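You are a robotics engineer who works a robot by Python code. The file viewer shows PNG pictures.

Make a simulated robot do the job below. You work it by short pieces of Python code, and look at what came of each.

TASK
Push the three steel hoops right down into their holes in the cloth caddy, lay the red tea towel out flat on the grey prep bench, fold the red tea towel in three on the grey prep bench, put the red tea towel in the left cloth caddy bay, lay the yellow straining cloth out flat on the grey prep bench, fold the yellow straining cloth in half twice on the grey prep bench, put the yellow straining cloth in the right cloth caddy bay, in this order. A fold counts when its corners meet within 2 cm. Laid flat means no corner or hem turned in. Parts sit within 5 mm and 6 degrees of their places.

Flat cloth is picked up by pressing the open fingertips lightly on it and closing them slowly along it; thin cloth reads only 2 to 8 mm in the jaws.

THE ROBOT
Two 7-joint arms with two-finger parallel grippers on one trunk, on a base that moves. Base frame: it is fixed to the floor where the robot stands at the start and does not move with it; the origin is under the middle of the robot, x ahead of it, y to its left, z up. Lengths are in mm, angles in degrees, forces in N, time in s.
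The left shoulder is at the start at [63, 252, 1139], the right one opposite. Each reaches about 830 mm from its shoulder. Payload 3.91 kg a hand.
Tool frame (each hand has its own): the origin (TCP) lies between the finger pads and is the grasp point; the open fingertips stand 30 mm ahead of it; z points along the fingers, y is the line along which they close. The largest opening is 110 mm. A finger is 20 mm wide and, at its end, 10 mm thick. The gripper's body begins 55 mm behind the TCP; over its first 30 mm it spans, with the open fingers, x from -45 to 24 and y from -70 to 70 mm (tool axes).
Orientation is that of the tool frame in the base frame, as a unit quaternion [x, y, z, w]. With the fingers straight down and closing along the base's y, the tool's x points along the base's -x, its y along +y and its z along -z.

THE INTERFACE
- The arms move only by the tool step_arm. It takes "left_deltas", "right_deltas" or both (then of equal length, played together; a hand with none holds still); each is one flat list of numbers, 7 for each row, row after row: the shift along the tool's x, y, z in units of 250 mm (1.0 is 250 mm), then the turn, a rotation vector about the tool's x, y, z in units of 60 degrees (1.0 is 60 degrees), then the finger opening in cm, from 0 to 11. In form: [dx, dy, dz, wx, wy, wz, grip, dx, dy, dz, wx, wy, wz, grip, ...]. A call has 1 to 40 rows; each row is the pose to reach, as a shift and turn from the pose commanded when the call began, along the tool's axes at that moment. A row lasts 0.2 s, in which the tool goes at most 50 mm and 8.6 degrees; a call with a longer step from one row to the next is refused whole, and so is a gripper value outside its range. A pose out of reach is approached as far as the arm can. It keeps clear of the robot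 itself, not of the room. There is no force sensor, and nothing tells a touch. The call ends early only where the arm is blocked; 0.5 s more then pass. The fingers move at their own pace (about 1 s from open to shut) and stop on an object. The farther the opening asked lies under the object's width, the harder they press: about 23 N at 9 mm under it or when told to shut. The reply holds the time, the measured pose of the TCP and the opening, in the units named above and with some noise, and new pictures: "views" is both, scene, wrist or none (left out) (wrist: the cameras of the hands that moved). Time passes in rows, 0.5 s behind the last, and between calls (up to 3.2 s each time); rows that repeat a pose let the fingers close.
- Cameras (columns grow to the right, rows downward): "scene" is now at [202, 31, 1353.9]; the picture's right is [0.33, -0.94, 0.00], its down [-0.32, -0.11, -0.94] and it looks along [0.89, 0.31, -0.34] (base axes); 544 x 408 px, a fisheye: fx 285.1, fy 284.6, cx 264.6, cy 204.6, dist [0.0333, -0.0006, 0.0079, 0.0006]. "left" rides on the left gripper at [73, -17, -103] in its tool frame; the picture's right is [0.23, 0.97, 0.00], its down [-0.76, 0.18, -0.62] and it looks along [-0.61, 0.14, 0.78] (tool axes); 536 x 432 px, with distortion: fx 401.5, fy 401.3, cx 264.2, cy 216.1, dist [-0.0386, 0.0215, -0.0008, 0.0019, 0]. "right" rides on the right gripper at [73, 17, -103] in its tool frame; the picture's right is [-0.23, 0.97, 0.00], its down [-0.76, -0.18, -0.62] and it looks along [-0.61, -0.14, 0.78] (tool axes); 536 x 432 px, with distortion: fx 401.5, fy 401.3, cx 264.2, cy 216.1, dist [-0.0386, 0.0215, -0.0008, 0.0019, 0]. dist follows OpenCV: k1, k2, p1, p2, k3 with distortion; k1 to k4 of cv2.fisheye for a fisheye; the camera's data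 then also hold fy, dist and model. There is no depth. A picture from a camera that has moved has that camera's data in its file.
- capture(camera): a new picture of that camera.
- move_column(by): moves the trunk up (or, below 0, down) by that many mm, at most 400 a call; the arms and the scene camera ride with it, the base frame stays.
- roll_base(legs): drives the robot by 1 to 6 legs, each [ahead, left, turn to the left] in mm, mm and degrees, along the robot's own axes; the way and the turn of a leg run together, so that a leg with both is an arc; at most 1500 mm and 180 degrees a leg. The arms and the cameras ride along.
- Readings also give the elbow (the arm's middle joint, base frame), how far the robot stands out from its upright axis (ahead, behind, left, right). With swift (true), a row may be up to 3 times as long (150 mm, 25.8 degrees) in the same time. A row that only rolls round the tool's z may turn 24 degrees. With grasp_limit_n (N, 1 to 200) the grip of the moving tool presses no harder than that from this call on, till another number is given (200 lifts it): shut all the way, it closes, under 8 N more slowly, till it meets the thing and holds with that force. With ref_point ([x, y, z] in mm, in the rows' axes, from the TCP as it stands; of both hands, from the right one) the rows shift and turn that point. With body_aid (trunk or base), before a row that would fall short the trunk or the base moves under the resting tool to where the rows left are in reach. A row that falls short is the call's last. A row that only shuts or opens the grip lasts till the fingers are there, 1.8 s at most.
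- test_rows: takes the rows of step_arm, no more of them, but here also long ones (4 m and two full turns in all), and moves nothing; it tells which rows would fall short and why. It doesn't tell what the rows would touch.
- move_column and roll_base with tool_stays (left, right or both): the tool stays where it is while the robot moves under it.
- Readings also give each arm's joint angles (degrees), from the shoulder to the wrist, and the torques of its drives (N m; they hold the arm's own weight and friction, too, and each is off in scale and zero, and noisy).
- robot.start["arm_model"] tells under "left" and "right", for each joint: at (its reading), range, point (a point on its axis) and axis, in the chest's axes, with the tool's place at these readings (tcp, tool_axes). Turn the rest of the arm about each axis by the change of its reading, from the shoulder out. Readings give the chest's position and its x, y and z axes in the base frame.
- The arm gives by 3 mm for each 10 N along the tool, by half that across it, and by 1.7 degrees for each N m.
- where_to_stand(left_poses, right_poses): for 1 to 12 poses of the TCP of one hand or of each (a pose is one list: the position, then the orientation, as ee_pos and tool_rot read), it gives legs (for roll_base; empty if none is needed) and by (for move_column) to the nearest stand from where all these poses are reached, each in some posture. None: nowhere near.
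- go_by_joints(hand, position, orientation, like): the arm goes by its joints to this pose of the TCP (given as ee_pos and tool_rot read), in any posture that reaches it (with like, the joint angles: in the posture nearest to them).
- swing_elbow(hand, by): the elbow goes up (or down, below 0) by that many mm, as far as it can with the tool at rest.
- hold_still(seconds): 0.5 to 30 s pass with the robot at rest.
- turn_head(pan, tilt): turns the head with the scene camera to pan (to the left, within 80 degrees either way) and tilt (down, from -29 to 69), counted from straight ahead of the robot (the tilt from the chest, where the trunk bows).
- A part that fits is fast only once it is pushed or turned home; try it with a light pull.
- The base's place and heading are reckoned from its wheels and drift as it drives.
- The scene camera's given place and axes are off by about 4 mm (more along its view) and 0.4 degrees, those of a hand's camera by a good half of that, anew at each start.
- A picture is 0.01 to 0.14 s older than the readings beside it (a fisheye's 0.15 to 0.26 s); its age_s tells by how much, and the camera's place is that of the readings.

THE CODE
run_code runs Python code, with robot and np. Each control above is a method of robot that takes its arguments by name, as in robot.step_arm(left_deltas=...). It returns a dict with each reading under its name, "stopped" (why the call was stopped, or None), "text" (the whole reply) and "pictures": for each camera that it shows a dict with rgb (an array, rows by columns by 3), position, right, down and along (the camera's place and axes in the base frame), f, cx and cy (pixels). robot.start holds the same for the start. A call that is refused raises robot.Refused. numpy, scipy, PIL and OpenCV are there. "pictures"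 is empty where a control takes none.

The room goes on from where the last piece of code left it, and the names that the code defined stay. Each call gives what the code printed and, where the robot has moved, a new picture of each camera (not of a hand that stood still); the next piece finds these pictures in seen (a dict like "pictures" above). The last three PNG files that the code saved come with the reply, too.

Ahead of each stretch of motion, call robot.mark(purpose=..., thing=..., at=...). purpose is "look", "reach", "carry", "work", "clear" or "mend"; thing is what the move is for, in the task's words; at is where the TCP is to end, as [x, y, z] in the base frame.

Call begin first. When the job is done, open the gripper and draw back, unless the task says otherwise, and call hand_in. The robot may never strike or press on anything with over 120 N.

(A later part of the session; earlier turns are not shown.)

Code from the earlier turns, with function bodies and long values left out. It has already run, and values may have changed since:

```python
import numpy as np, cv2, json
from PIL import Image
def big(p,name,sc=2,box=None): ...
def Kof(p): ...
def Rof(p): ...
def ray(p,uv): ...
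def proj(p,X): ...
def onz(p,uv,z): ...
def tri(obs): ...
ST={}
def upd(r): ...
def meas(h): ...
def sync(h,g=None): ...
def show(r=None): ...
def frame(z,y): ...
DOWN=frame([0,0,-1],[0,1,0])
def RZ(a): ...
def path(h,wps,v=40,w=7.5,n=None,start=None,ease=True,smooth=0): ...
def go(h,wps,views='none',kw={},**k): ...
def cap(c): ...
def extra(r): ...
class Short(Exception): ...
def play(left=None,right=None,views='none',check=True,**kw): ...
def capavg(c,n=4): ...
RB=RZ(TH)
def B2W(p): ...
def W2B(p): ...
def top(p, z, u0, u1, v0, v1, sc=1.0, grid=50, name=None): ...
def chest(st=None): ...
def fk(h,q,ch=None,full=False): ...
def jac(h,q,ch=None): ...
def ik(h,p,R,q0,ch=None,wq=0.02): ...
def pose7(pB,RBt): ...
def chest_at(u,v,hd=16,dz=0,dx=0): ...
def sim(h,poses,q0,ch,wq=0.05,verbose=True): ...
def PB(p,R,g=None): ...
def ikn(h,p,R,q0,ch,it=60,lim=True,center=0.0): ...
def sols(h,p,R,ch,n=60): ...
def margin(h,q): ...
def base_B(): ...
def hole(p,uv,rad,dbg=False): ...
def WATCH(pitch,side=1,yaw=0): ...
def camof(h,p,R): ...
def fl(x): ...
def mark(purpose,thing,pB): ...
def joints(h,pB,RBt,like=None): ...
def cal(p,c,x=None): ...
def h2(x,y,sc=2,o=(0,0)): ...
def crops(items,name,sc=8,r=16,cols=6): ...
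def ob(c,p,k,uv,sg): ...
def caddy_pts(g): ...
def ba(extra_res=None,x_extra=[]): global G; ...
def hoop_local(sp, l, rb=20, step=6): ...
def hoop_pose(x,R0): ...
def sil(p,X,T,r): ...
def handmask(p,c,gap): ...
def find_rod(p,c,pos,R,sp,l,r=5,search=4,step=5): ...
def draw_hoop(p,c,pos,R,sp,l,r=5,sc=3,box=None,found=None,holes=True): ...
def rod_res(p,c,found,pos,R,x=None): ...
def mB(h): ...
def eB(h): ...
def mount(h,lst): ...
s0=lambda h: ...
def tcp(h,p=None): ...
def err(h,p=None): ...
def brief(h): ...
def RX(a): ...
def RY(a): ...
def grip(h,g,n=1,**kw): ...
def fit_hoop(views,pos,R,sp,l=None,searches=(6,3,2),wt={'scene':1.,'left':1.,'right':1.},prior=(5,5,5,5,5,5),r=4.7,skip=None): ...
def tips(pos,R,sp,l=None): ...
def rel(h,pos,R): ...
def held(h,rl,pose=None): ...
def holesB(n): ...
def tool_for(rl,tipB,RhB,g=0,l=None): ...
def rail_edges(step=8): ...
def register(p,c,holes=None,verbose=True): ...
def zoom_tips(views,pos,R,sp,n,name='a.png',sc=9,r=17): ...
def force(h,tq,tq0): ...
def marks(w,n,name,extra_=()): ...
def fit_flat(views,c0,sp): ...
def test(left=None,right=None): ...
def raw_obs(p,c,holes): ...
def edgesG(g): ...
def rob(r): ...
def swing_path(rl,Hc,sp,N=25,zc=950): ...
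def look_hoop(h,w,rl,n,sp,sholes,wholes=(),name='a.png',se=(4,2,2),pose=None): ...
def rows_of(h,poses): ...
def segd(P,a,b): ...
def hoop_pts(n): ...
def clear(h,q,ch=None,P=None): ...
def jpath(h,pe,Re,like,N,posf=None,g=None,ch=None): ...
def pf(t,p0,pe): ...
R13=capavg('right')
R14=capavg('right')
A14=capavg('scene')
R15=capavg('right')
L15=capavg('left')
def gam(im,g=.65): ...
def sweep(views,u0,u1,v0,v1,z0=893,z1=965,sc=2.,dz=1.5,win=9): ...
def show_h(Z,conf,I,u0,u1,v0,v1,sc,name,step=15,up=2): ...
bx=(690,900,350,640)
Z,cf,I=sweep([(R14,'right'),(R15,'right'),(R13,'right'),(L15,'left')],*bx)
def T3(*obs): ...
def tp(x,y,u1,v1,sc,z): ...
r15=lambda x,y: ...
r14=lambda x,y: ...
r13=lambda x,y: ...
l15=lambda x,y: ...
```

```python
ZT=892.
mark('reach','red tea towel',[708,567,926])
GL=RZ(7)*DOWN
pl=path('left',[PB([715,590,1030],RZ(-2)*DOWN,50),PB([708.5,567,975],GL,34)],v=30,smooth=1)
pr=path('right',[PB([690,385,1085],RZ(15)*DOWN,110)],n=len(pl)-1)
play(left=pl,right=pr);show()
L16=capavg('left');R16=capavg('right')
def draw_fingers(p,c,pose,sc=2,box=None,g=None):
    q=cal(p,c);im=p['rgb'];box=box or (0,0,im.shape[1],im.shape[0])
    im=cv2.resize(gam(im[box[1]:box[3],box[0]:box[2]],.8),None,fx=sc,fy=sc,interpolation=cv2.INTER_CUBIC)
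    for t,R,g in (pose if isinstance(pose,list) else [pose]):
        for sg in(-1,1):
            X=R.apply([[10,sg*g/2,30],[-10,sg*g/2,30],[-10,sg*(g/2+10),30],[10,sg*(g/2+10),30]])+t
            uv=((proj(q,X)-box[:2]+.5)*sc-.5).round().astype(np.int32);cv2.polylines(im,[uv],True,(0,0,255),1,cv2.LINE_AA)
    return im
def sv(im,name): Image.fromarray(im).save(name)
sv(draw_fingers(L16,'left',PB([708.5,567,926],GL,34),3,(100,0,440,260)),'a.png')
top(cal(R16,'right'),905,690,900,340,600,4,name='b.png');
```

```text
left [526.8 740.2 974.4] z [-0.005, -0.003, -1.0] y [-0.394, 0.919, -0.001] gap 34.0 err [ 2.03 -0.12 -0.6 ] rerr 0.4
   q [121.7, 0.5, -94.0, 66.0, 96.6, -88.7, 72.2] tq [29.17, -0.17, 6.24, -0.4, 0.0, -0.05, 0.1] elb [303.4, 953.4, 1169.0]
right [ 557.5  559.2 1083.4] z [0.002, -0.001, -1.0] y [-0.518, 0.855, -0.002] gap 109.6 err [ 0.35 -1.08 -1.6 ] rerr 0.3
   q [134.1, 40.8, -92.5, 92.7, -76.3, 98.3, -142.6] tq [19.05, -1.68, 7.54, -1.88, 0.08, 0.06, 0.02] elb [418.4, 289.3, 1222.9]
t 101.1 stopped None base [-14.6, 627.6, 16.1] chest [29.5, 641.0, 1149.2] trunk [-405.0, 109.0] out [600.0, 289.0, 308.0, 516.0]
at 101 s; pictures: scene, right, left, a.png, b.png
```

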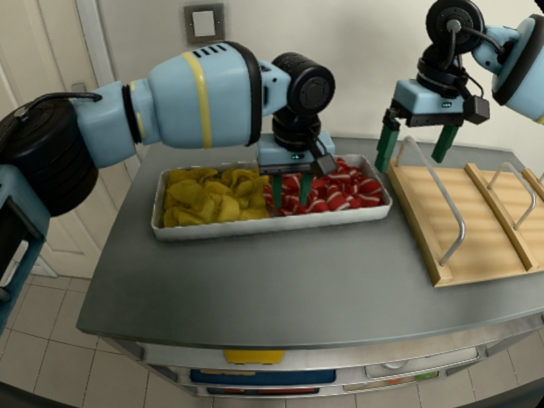

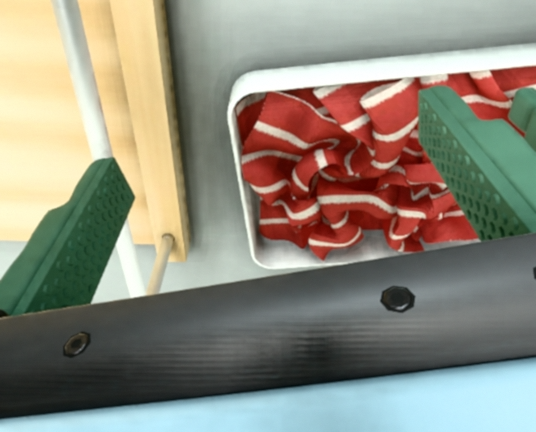

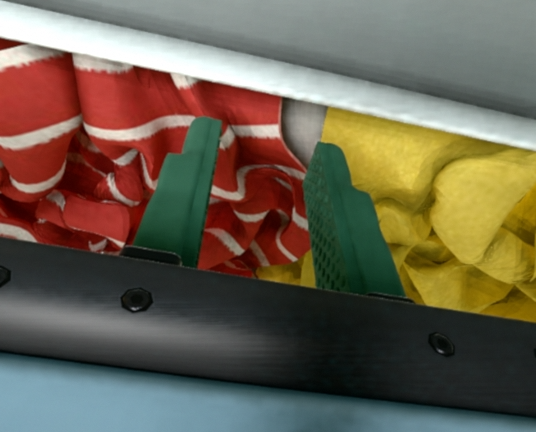

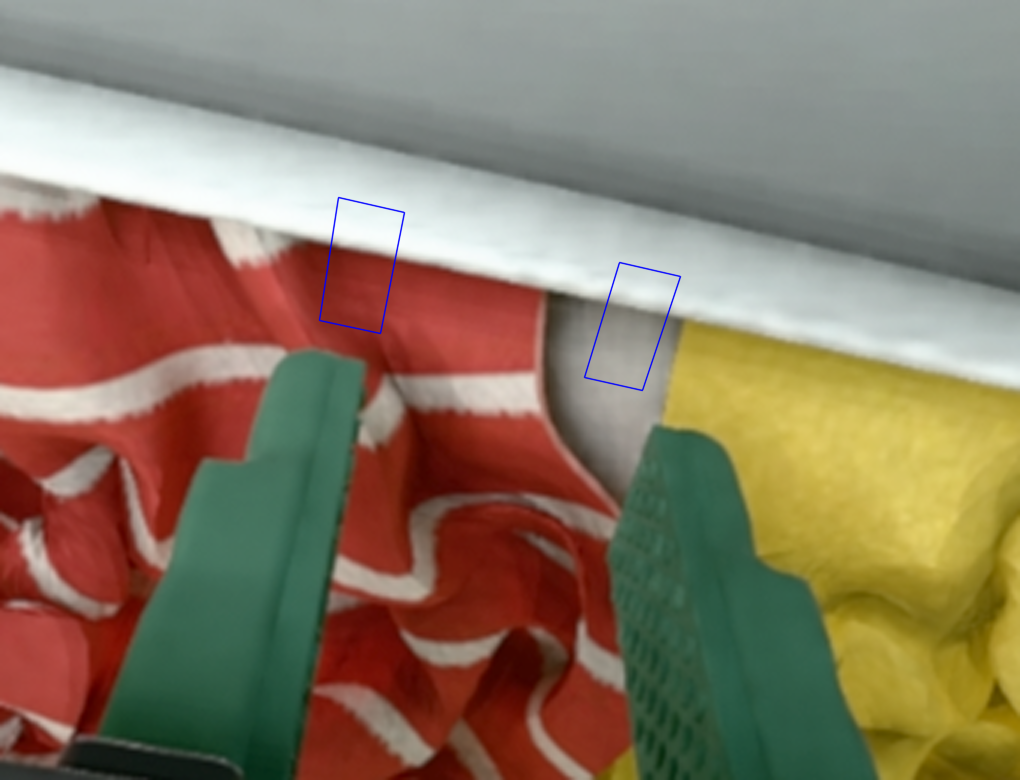

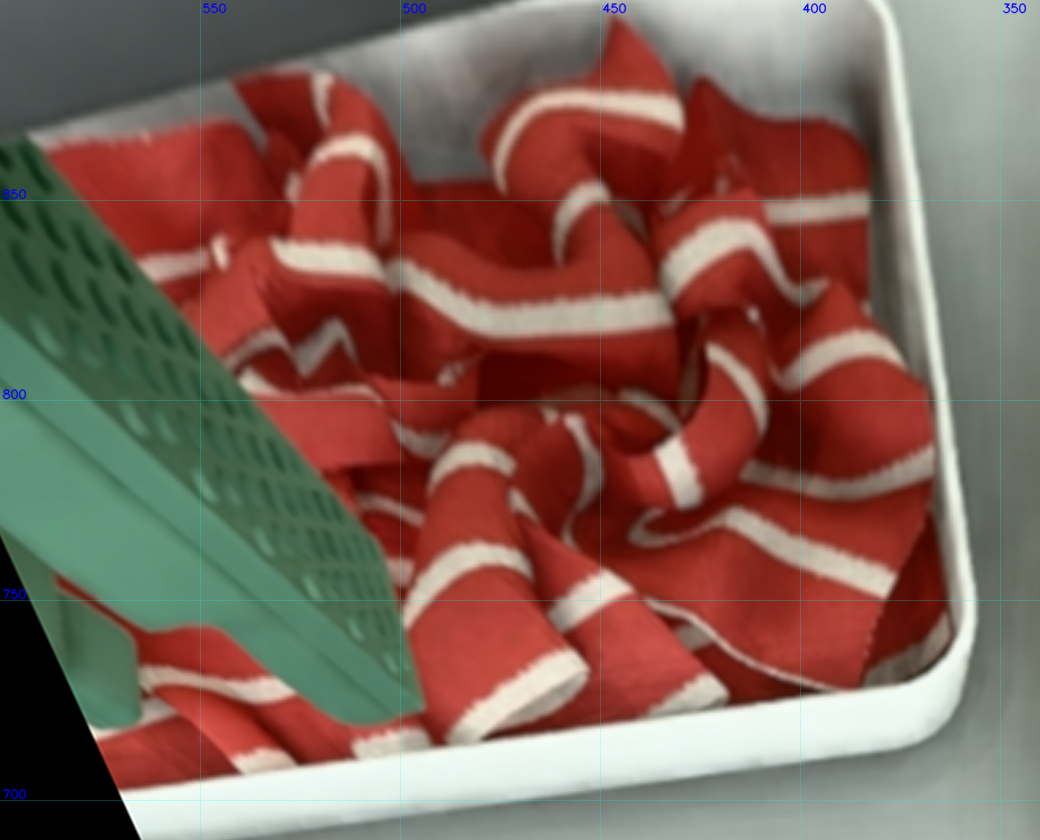

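```python
P0=[706.5,566.5]
tq0=ST['left_joint torques']
play(left=[PB(P0+[z],GL,33) for z in(960,945,934,928,925.5)]);brief('left');print(force('left',ST['left_joint torques'],tq0))
La=capavg('left',2)
play(left=[PB(P0+[925.5],GL,g) for g in(28,23,18,13,8,3,0,0)]);brief('left');print(force('left',ST['left_joint torques'],tq0))
Lb=capavg('left',2)
sv(np.hstack([cv2.resize(x['rgb'][30:290,140:400],None,fx=2.4,fy=2.4,interpolation=cv2.INTER_CUBIC) for x in(La,Lb)]),'a.png')
```

```text
left at [707.08 569.38 927.91] err [0.58 2.88 2.41] [-0.05  0.14  0.11] gap 33.1 tq [25.45, -0.93, 5.1, -0.32, -0.11, 0.02, 0.05]
(array([ 1.87, -2.58, -6.94]), array([ 0.04,  0.49, -0.07]))
left at [706.51 568.59 927.51] err [0.01 2.09 2.01] [ 0.13 -0.04 -0.18] gap 1.8 tq [25.75, -0.49, 4.98, 0.13, 0.06, -0.04, 0.06]
(array([-1.5 ,  0.35, -6.16]), array([-0.38, -0.06, -0.05]))
at 115 s; pictures: scene, left, a.png
```

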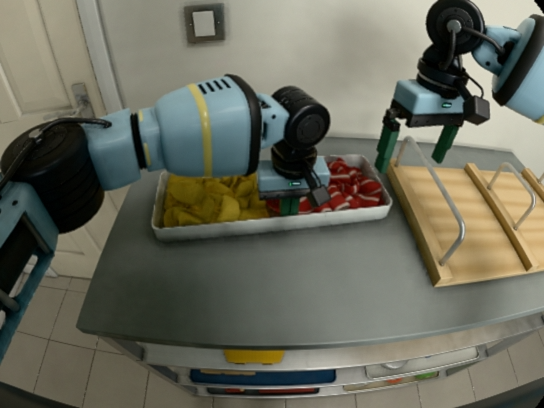

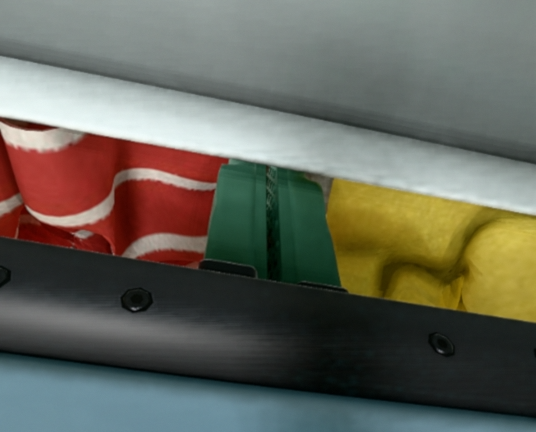

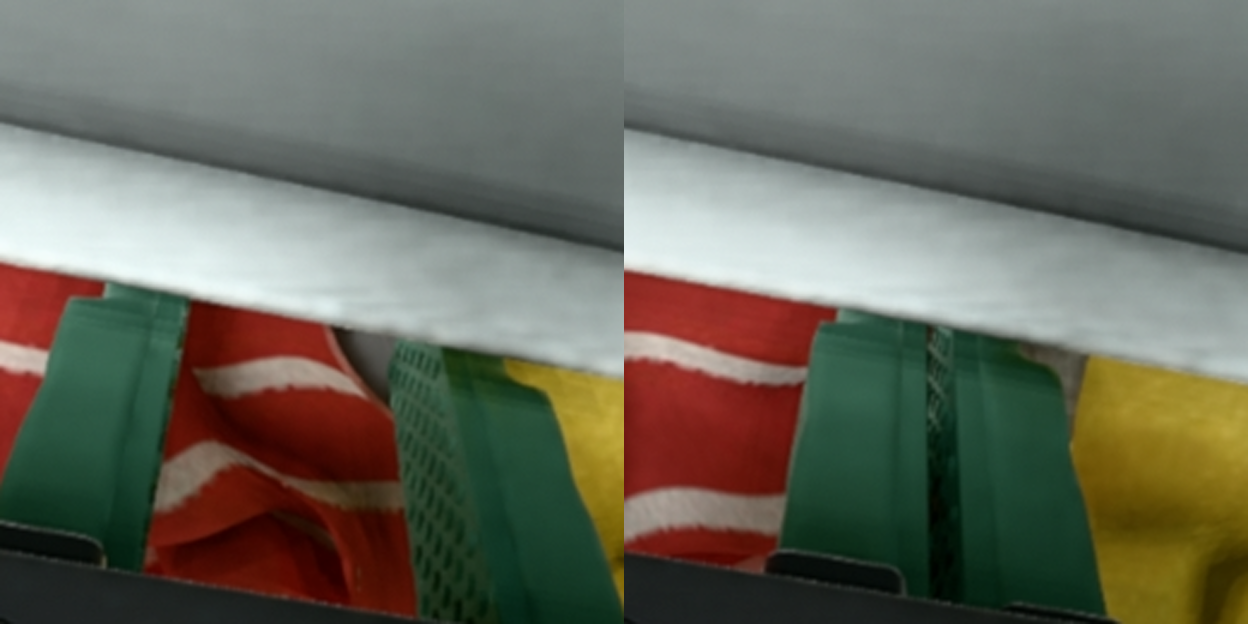

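```python
mark('work','red tea towel',[620,680,1110])
pl=path('left',[PB([707,567,990],GL),PB([670,605,1070],RZ(0)*DOWN),PB([620,680,1110],RZ(-5)*DOWN)],v=22,smooth=1)
play(left=pl);brief('left')
A17=capavg('scene',3);R17=capavg('right',2);big(A17,'a.png',3,(110,60,440,340));big(R17,'b.png',2)
```

```text
left at [ 619.18  679.98 1109.16] err [-0.82 -0.02 -0.84] [0.15 0.06 0.35] gap 1.8 tq [24.62, -0.78, 6.83, -1.36, 0.19, -0.08, -0.06]
at 118 s; pictures: scene, left, a.png, b.png
```

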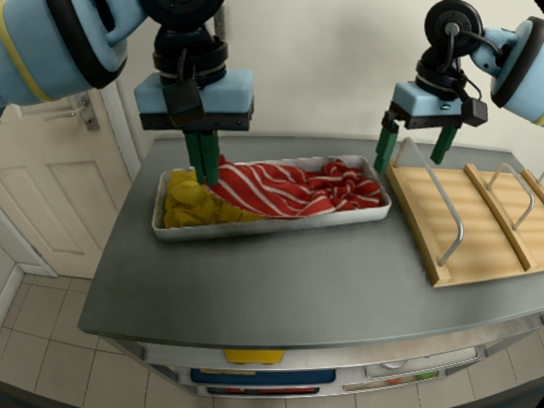

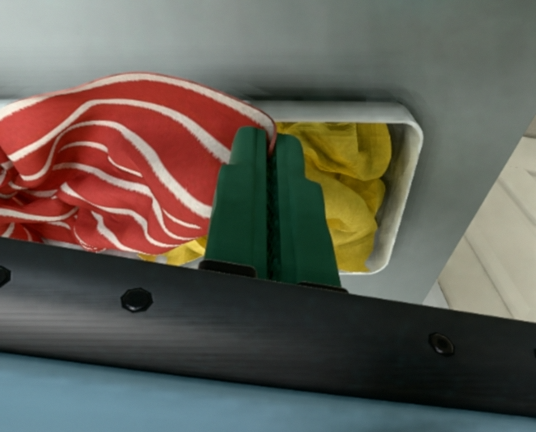

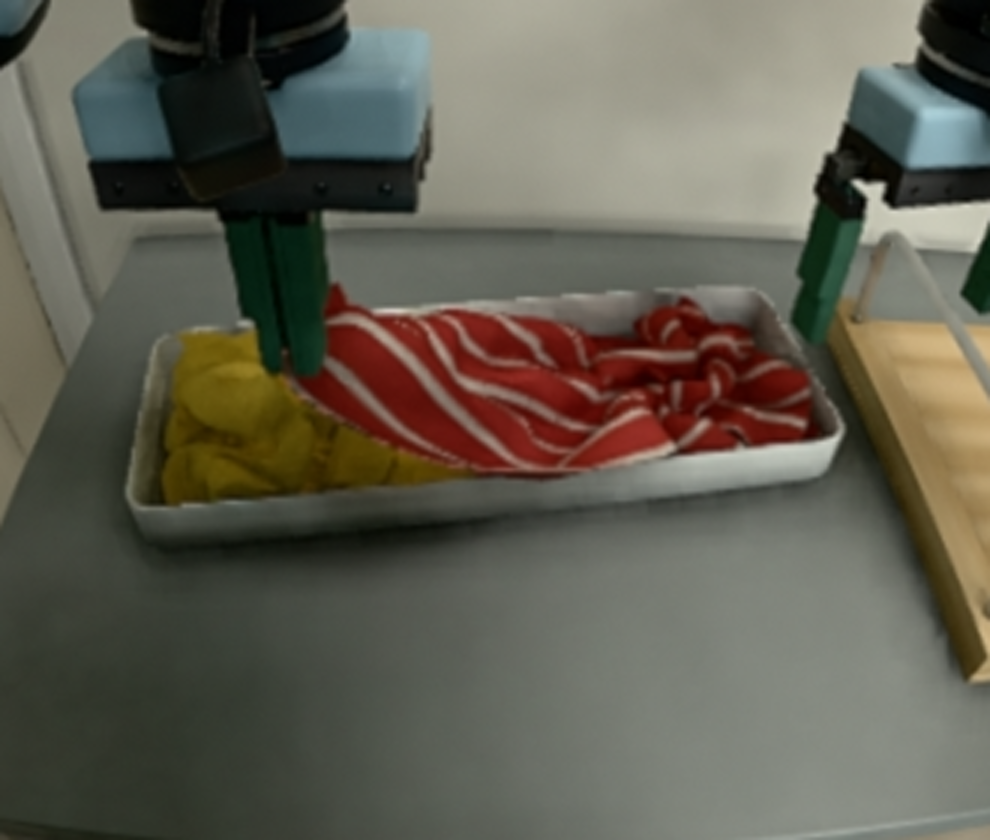

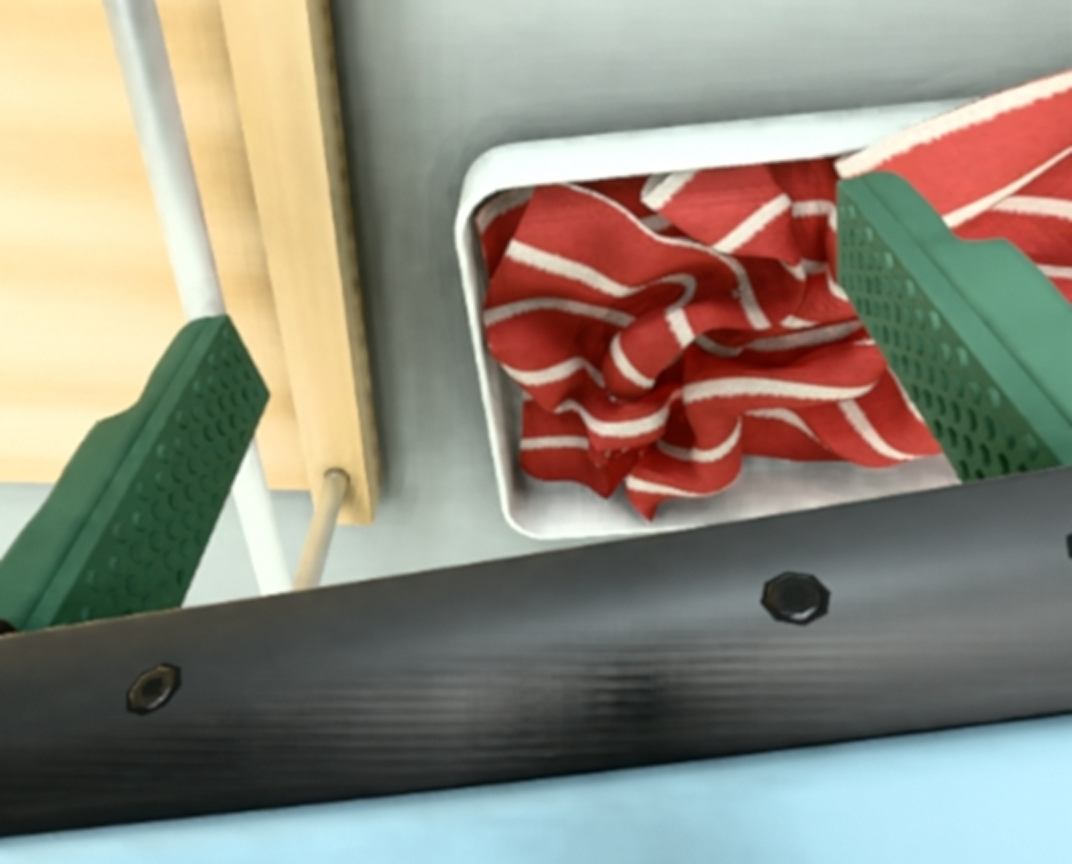

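```python
mark('work','red tea towel',[555,815,1080])
go('left',[PB([555,815,1080],RZ(0)*DOWN)],v=22);brief('left')
A17=capavg('scene',3);R17=capavg('right',2);big(A17,'a.png',3,(60,90,440,340));big(R17,'b.png',2)
```

```text
left at [ 554.15  814.94 1077.91] err [-0.85 -0.06 -2.09] [ 0.19  0.04 -0.19] gap 1.8 tq [20.34, -2.84, 5.99, -1.22, 0.19, -0.1, 0.01]
at 120 s; pictures: scene, left, a.png, b.png
```

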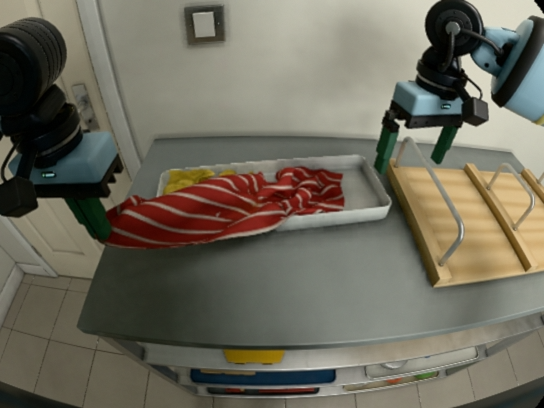

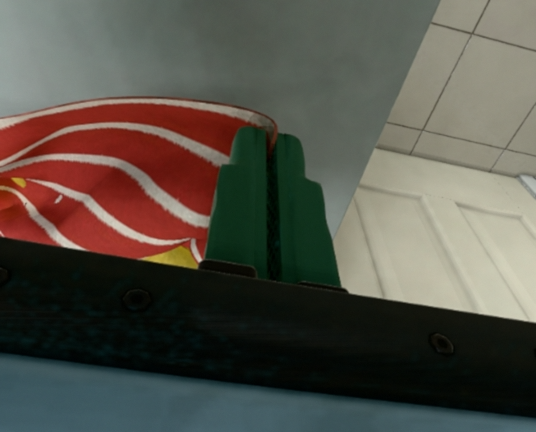

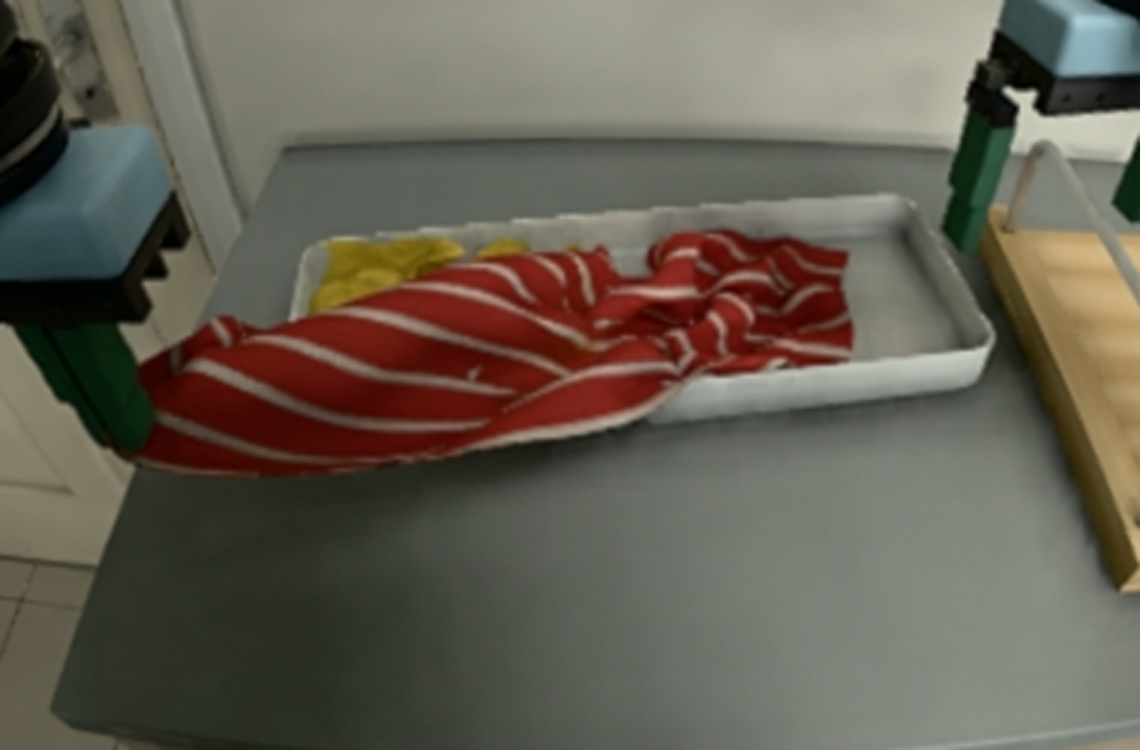

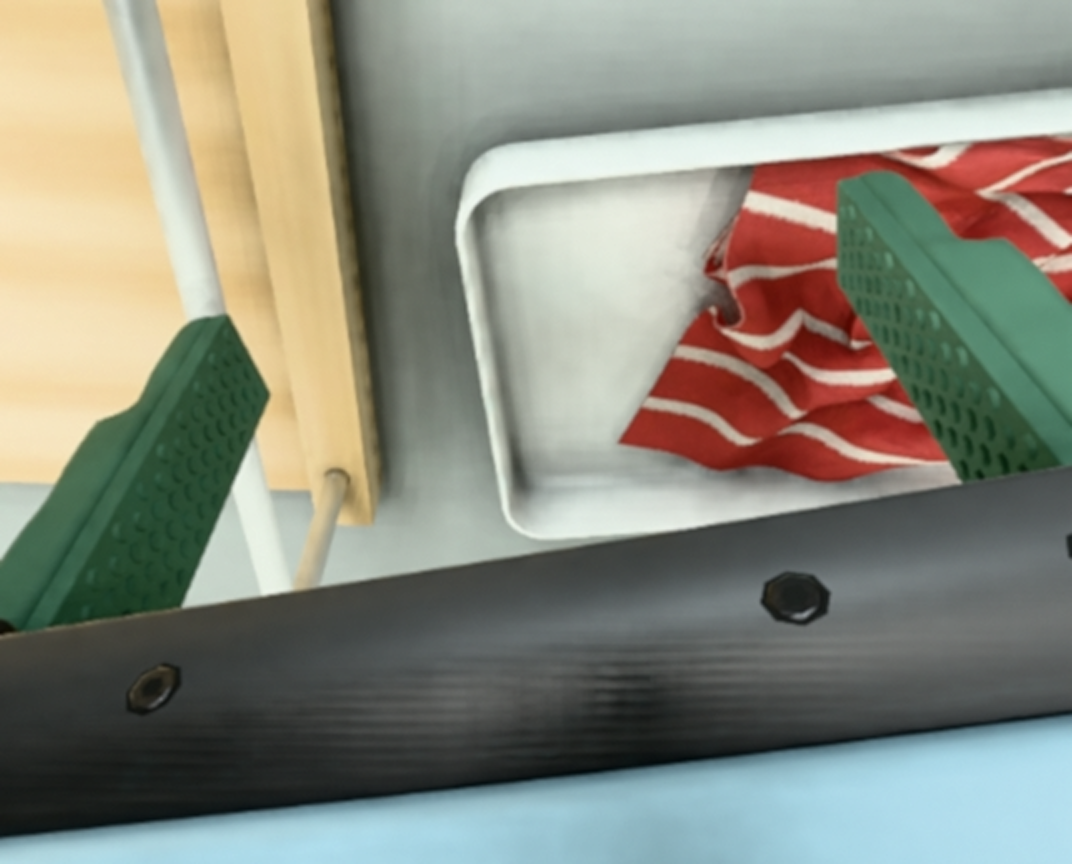

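```python
mark('work','red tea towel',[470,890,1080])
pl=path('left',[PB([470,890,1080],RZ(0)*DOWN)],v=20)
pr=path('right',[PB([630,480,1095],RZ(12)*DOWN,110)],n=len(pl))
play(left=pl,right=pr);brief('left')
A17=capavg('scene',3);R17=capavg('right',2);big(A17,'a.png',3,(20,110,400,360));big(R17,'b.png',2)
```

```text
left at [ 470.02  891.01 1078.5 ] err [ 0.02  1.01 -1.5 ] [ 0.25  0.06 -0.23] gap 1.8 tq [14.12, -3.63, 4.97, -2.21, 0.3, -0.12, 0.12]
at 123 s; pictures: scene, right, left, a.png, b.png
```

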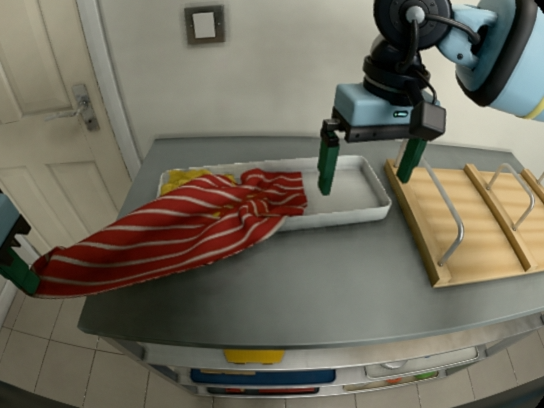

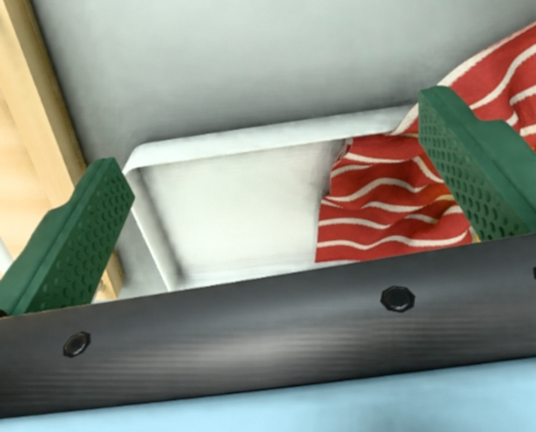

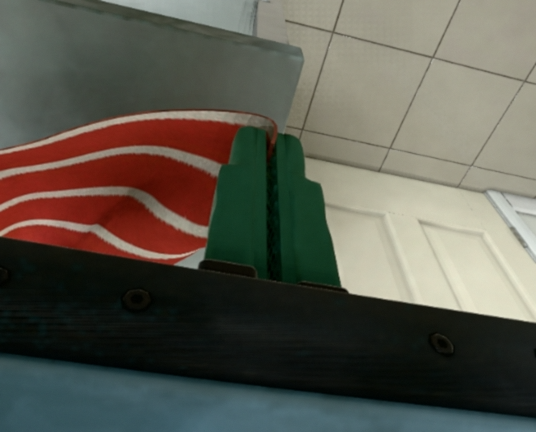

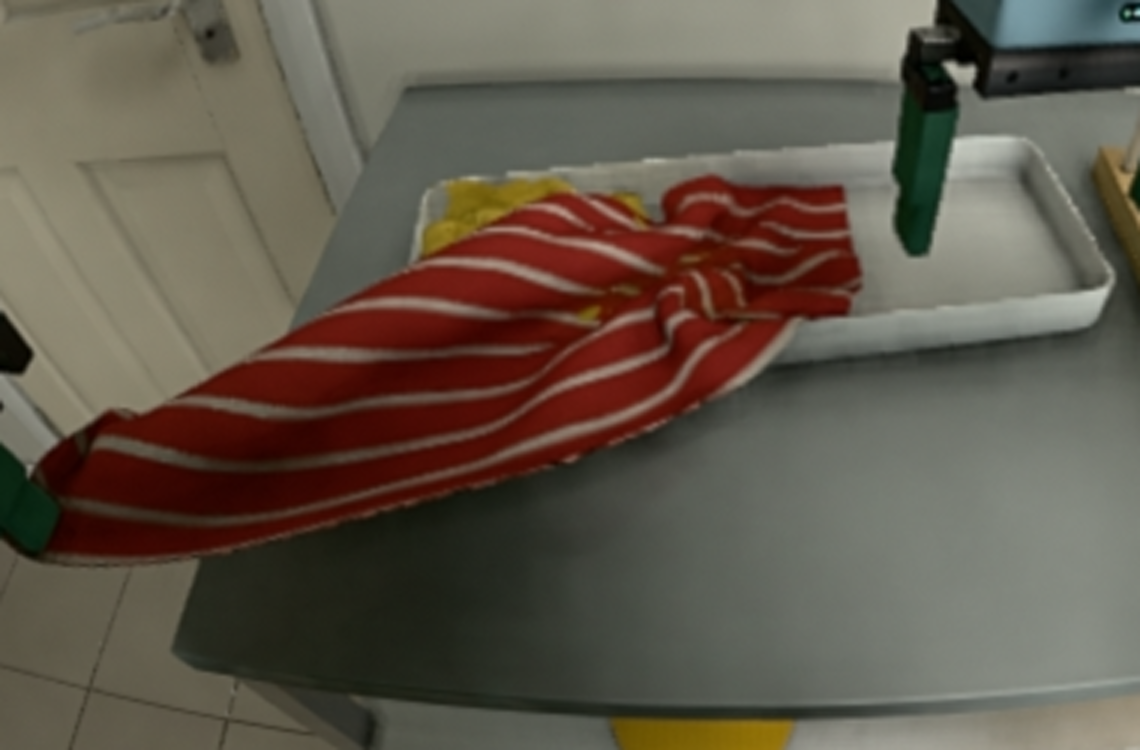

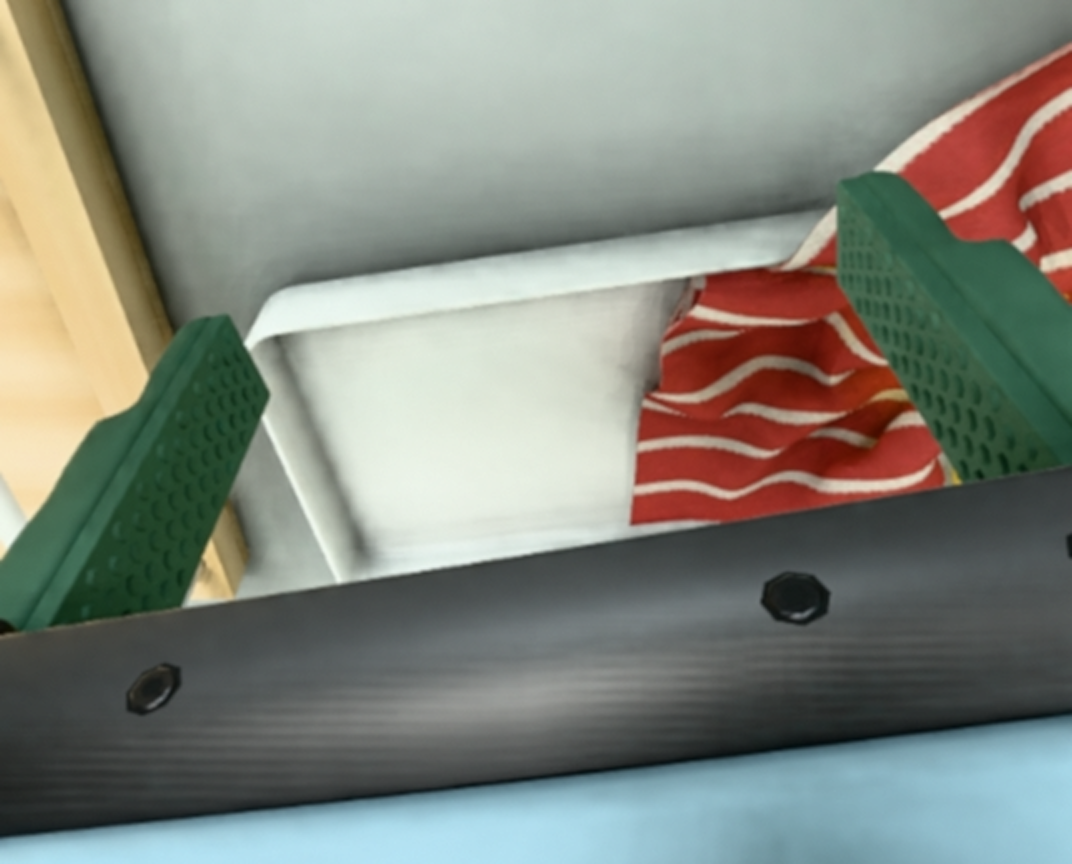

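```python
mark('work','red tea towel',[415,990,1060])
pl=path('left',[PB([415,990,1060],RZ(10)*DOWN)],v=20)
pr=path('right',[PB([590,540,1085],RZ(12)*DOWN,110)],n=len(pl))
play(left=pl,right=pr);brief('left')
A17=capavg('scene',3);R17=capavg('right',2);big(A17,'a.png',3,(0,110,380,360));big(R17,'b.png',2)
```

```text
left at [ 417.94  991.17 1059.96] err [ 2.94  1.17 -0.04] [-0.06  0.18 -0.2 ] gap 1.8 tq [5.52, -4.73, 4.54, -1.1, -0.05, 0.18, 0.02]
at 125 s; pictures: scene, right, left, a.png, b.png
```

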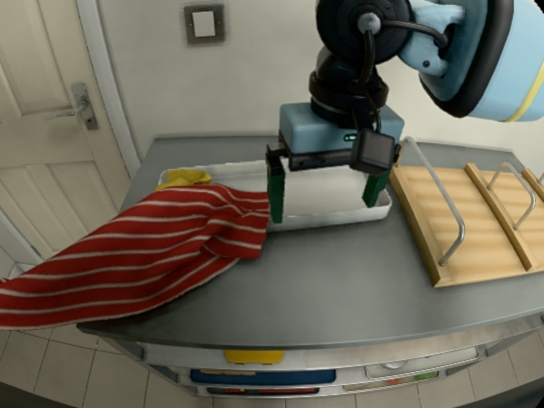

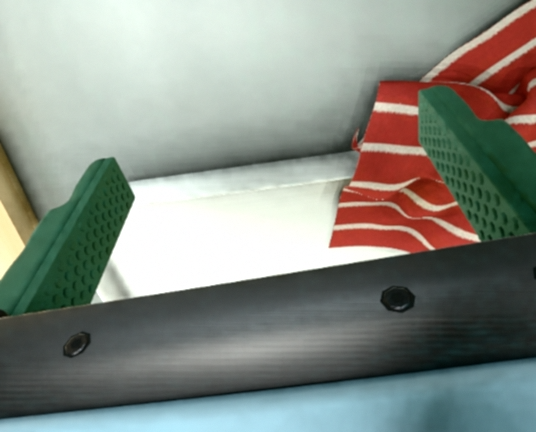

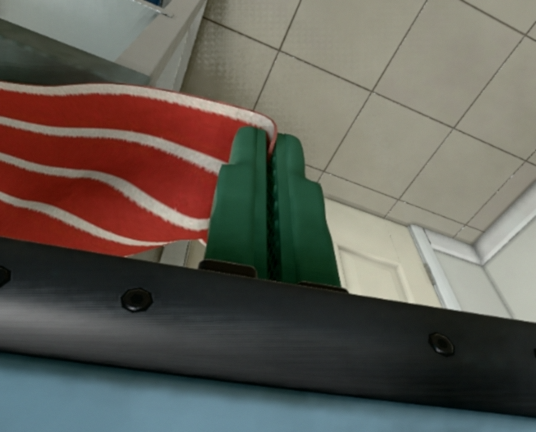

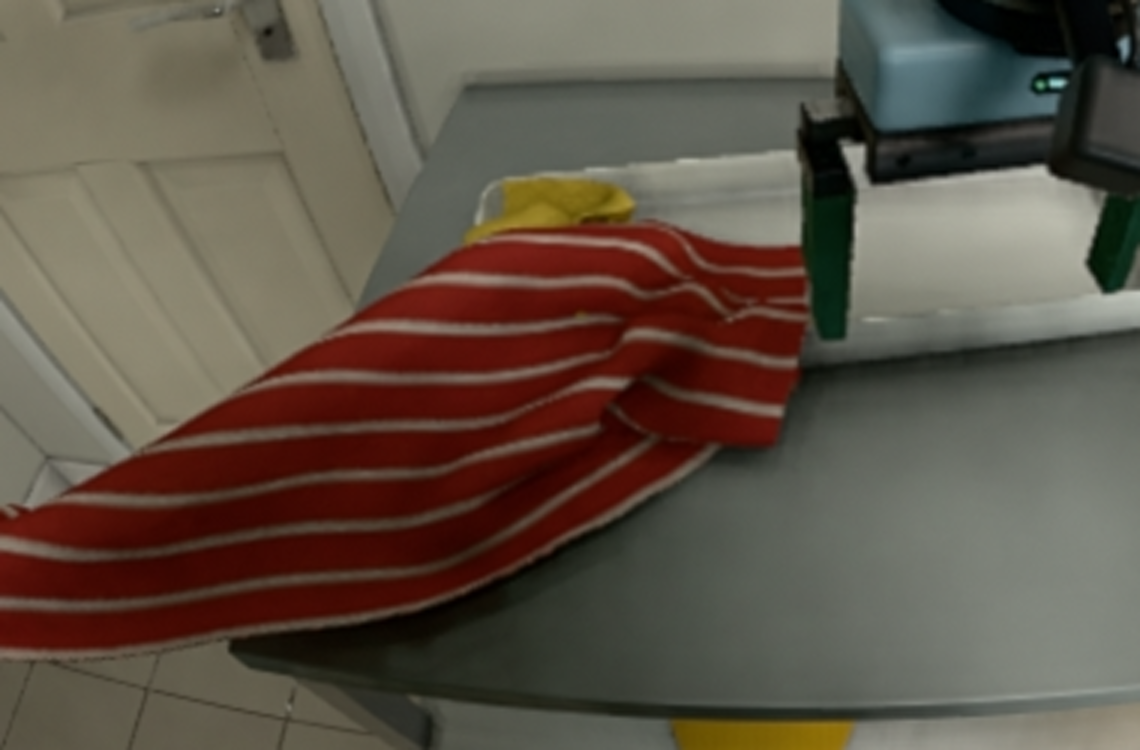

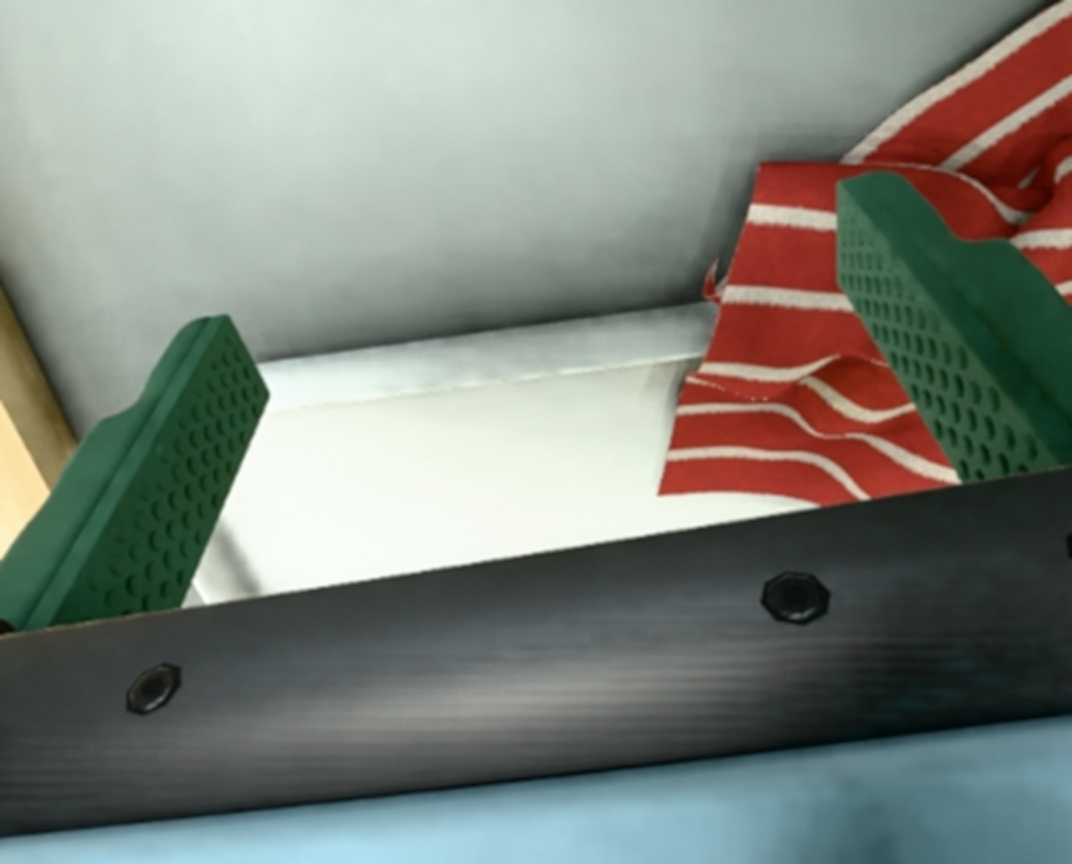

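```python
a=cal(A14,'scene')
big(A14,'a.png',4,(130,125,410,265))
print('rim R13',W2B(onz(cal(R13,'right'),[(100,125),(180,275),(400,47),(250,80)],930)))
TRAY0=A14
top(cal(A14,'scene'),931,640,1060,320,880,2,name='b.png');
for u in(812,850,880):
    print(u,robot.where_to_stand(right_poses=[pose7([u,555,938],RZ(-90)*DOWN)])['text'].replace('\n',' '))
print(robot.where_to_stand(right_poses=[pose7([880,355,922],DOWN)],left_poses=[pose7([880,860,922],DOWN)])['text'])
top(cal(R17,'right'),894,560,820,480,760,4,name='c.png',grid=20);
```

```text
rim R13 [[729.22 362.56 930.  ]
 [882.64 384.98 930.  ]
 [695.55 563.69 930.  ]
 [707.79 469.92 930.  ]]
812 legs: [[0.0, 0.0, 30.0]] by: 0.0
850 legs: [[0.0, 75.0, 0.0], [0.0, 0.0, 30.0]] by: 0.0
880 legs: [[0.0, 0.0, 60.0]] by: 0.0
legs: None
by: None
at 125 s; pictures: scene, a.png, b.png, c.png
```

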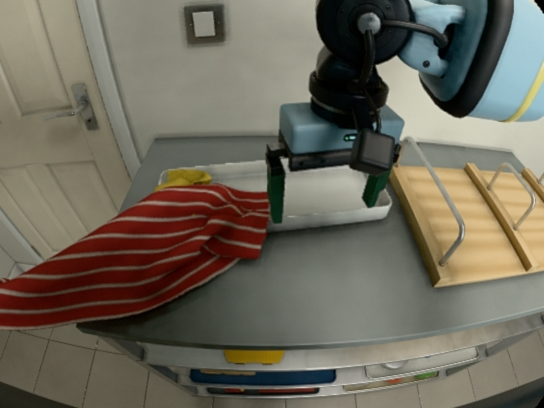

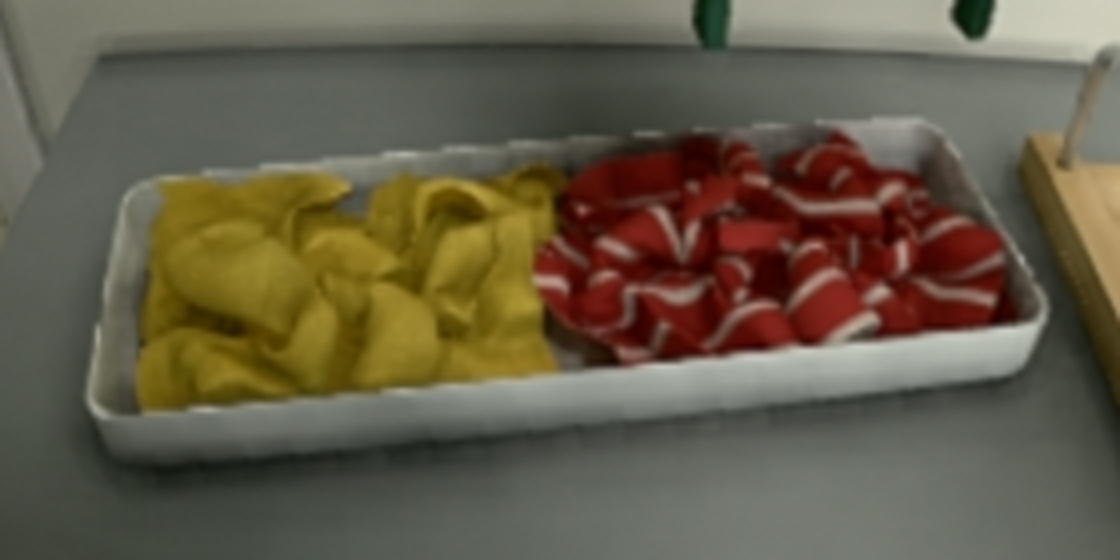

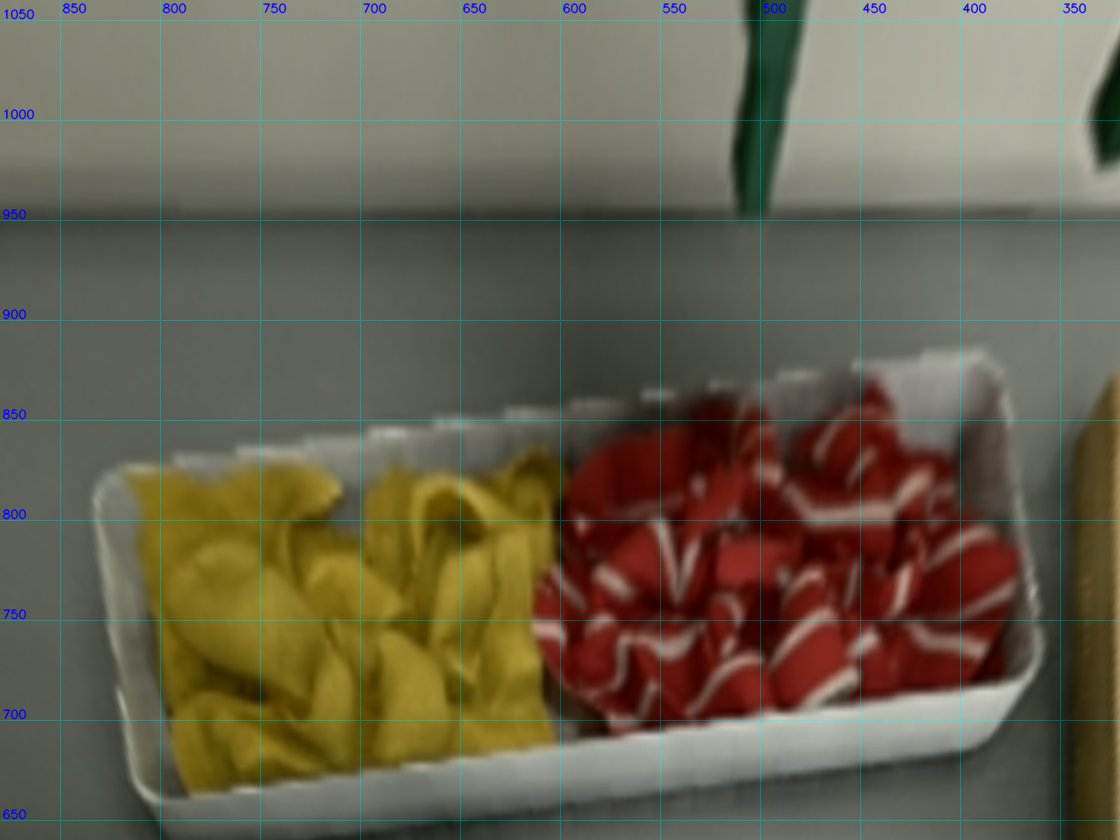

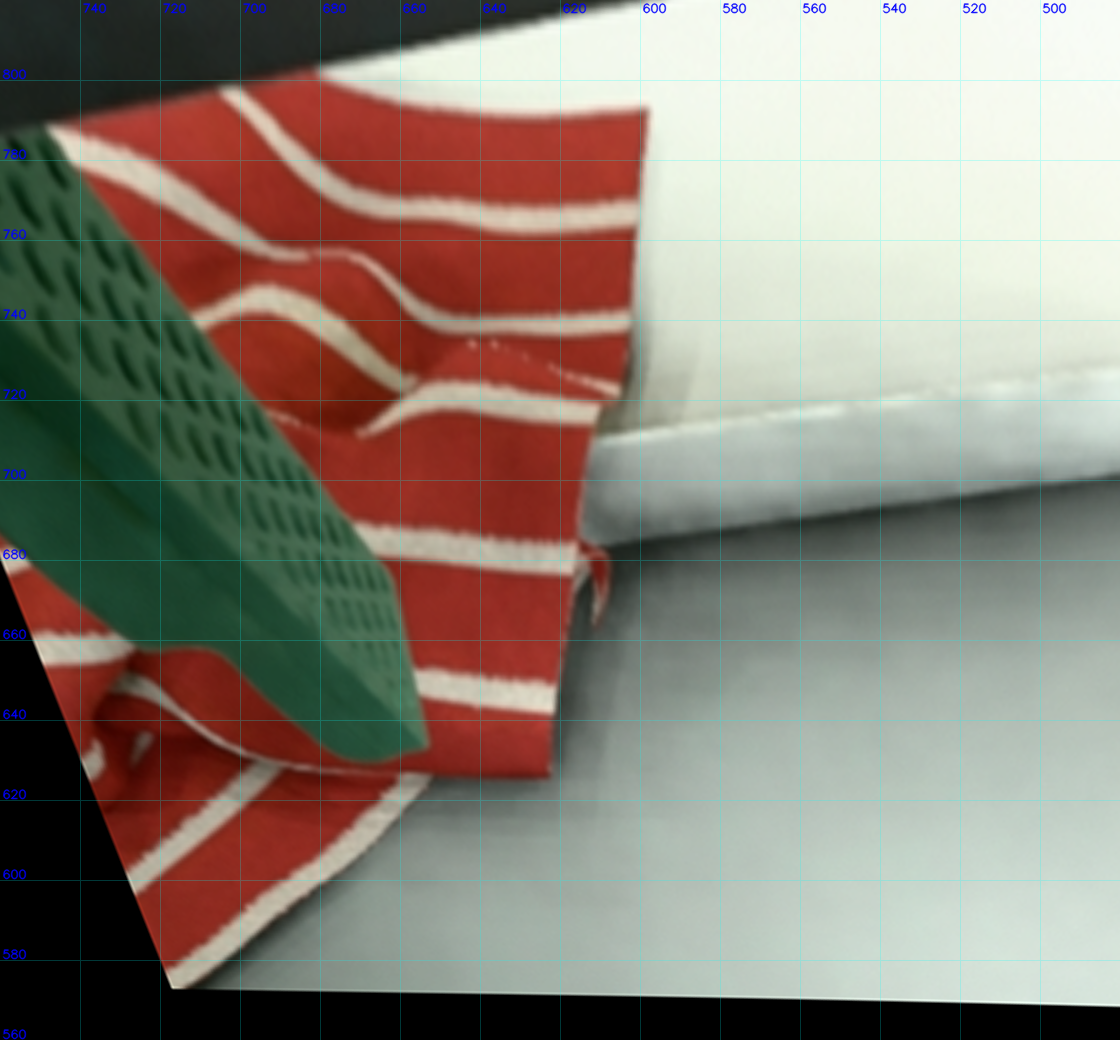

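```python
def TG(yaw,tilt=20): return RZ(yaw)*RX(tilt)*RZ(-90)*DOWN
def at_tip(tipB,R,g,d=30): return (B2W(np.array(tipB,float)-R.apply([0,0,d])),RB*R,g)
tw=np.array([692.5,572,908])
mark('reach','tray, to make room for the red tea towel',W2B(at_tip(tw,TG(7.4),0)[0]))
pr=path('right',[at_tip(tw+[0,-12,62],TG(7.4),30),at_tip(tw+[0,-8,38],TG(7.4),28)],v=30,w=8.3)
pr2=path('right',[at_tip(tw,TG(7.4),28),at_tip([818,572,908],TG(0),0)],start=pr[-1])
print(len(pr),test(right=pr+pr2))
play(right=pr);brief('right')
R18=capavg('right',2);sv(draw_fingers(R18,'right',at_tip(tw+[0,-8,22],TG(7.4),28),2),'a.png')
```

```text
14 every row is in reach
right at [694.69 553.94 975.4 ] err [0.87 0.12 1.21] [ 0.15 -0.06 -0.03] gap 28.5 tq [20.63, 0.48, 8.36, -1.36, 0.16, -0.31, -0.01]
at 128 s; pictures: scene, right, a.png
```

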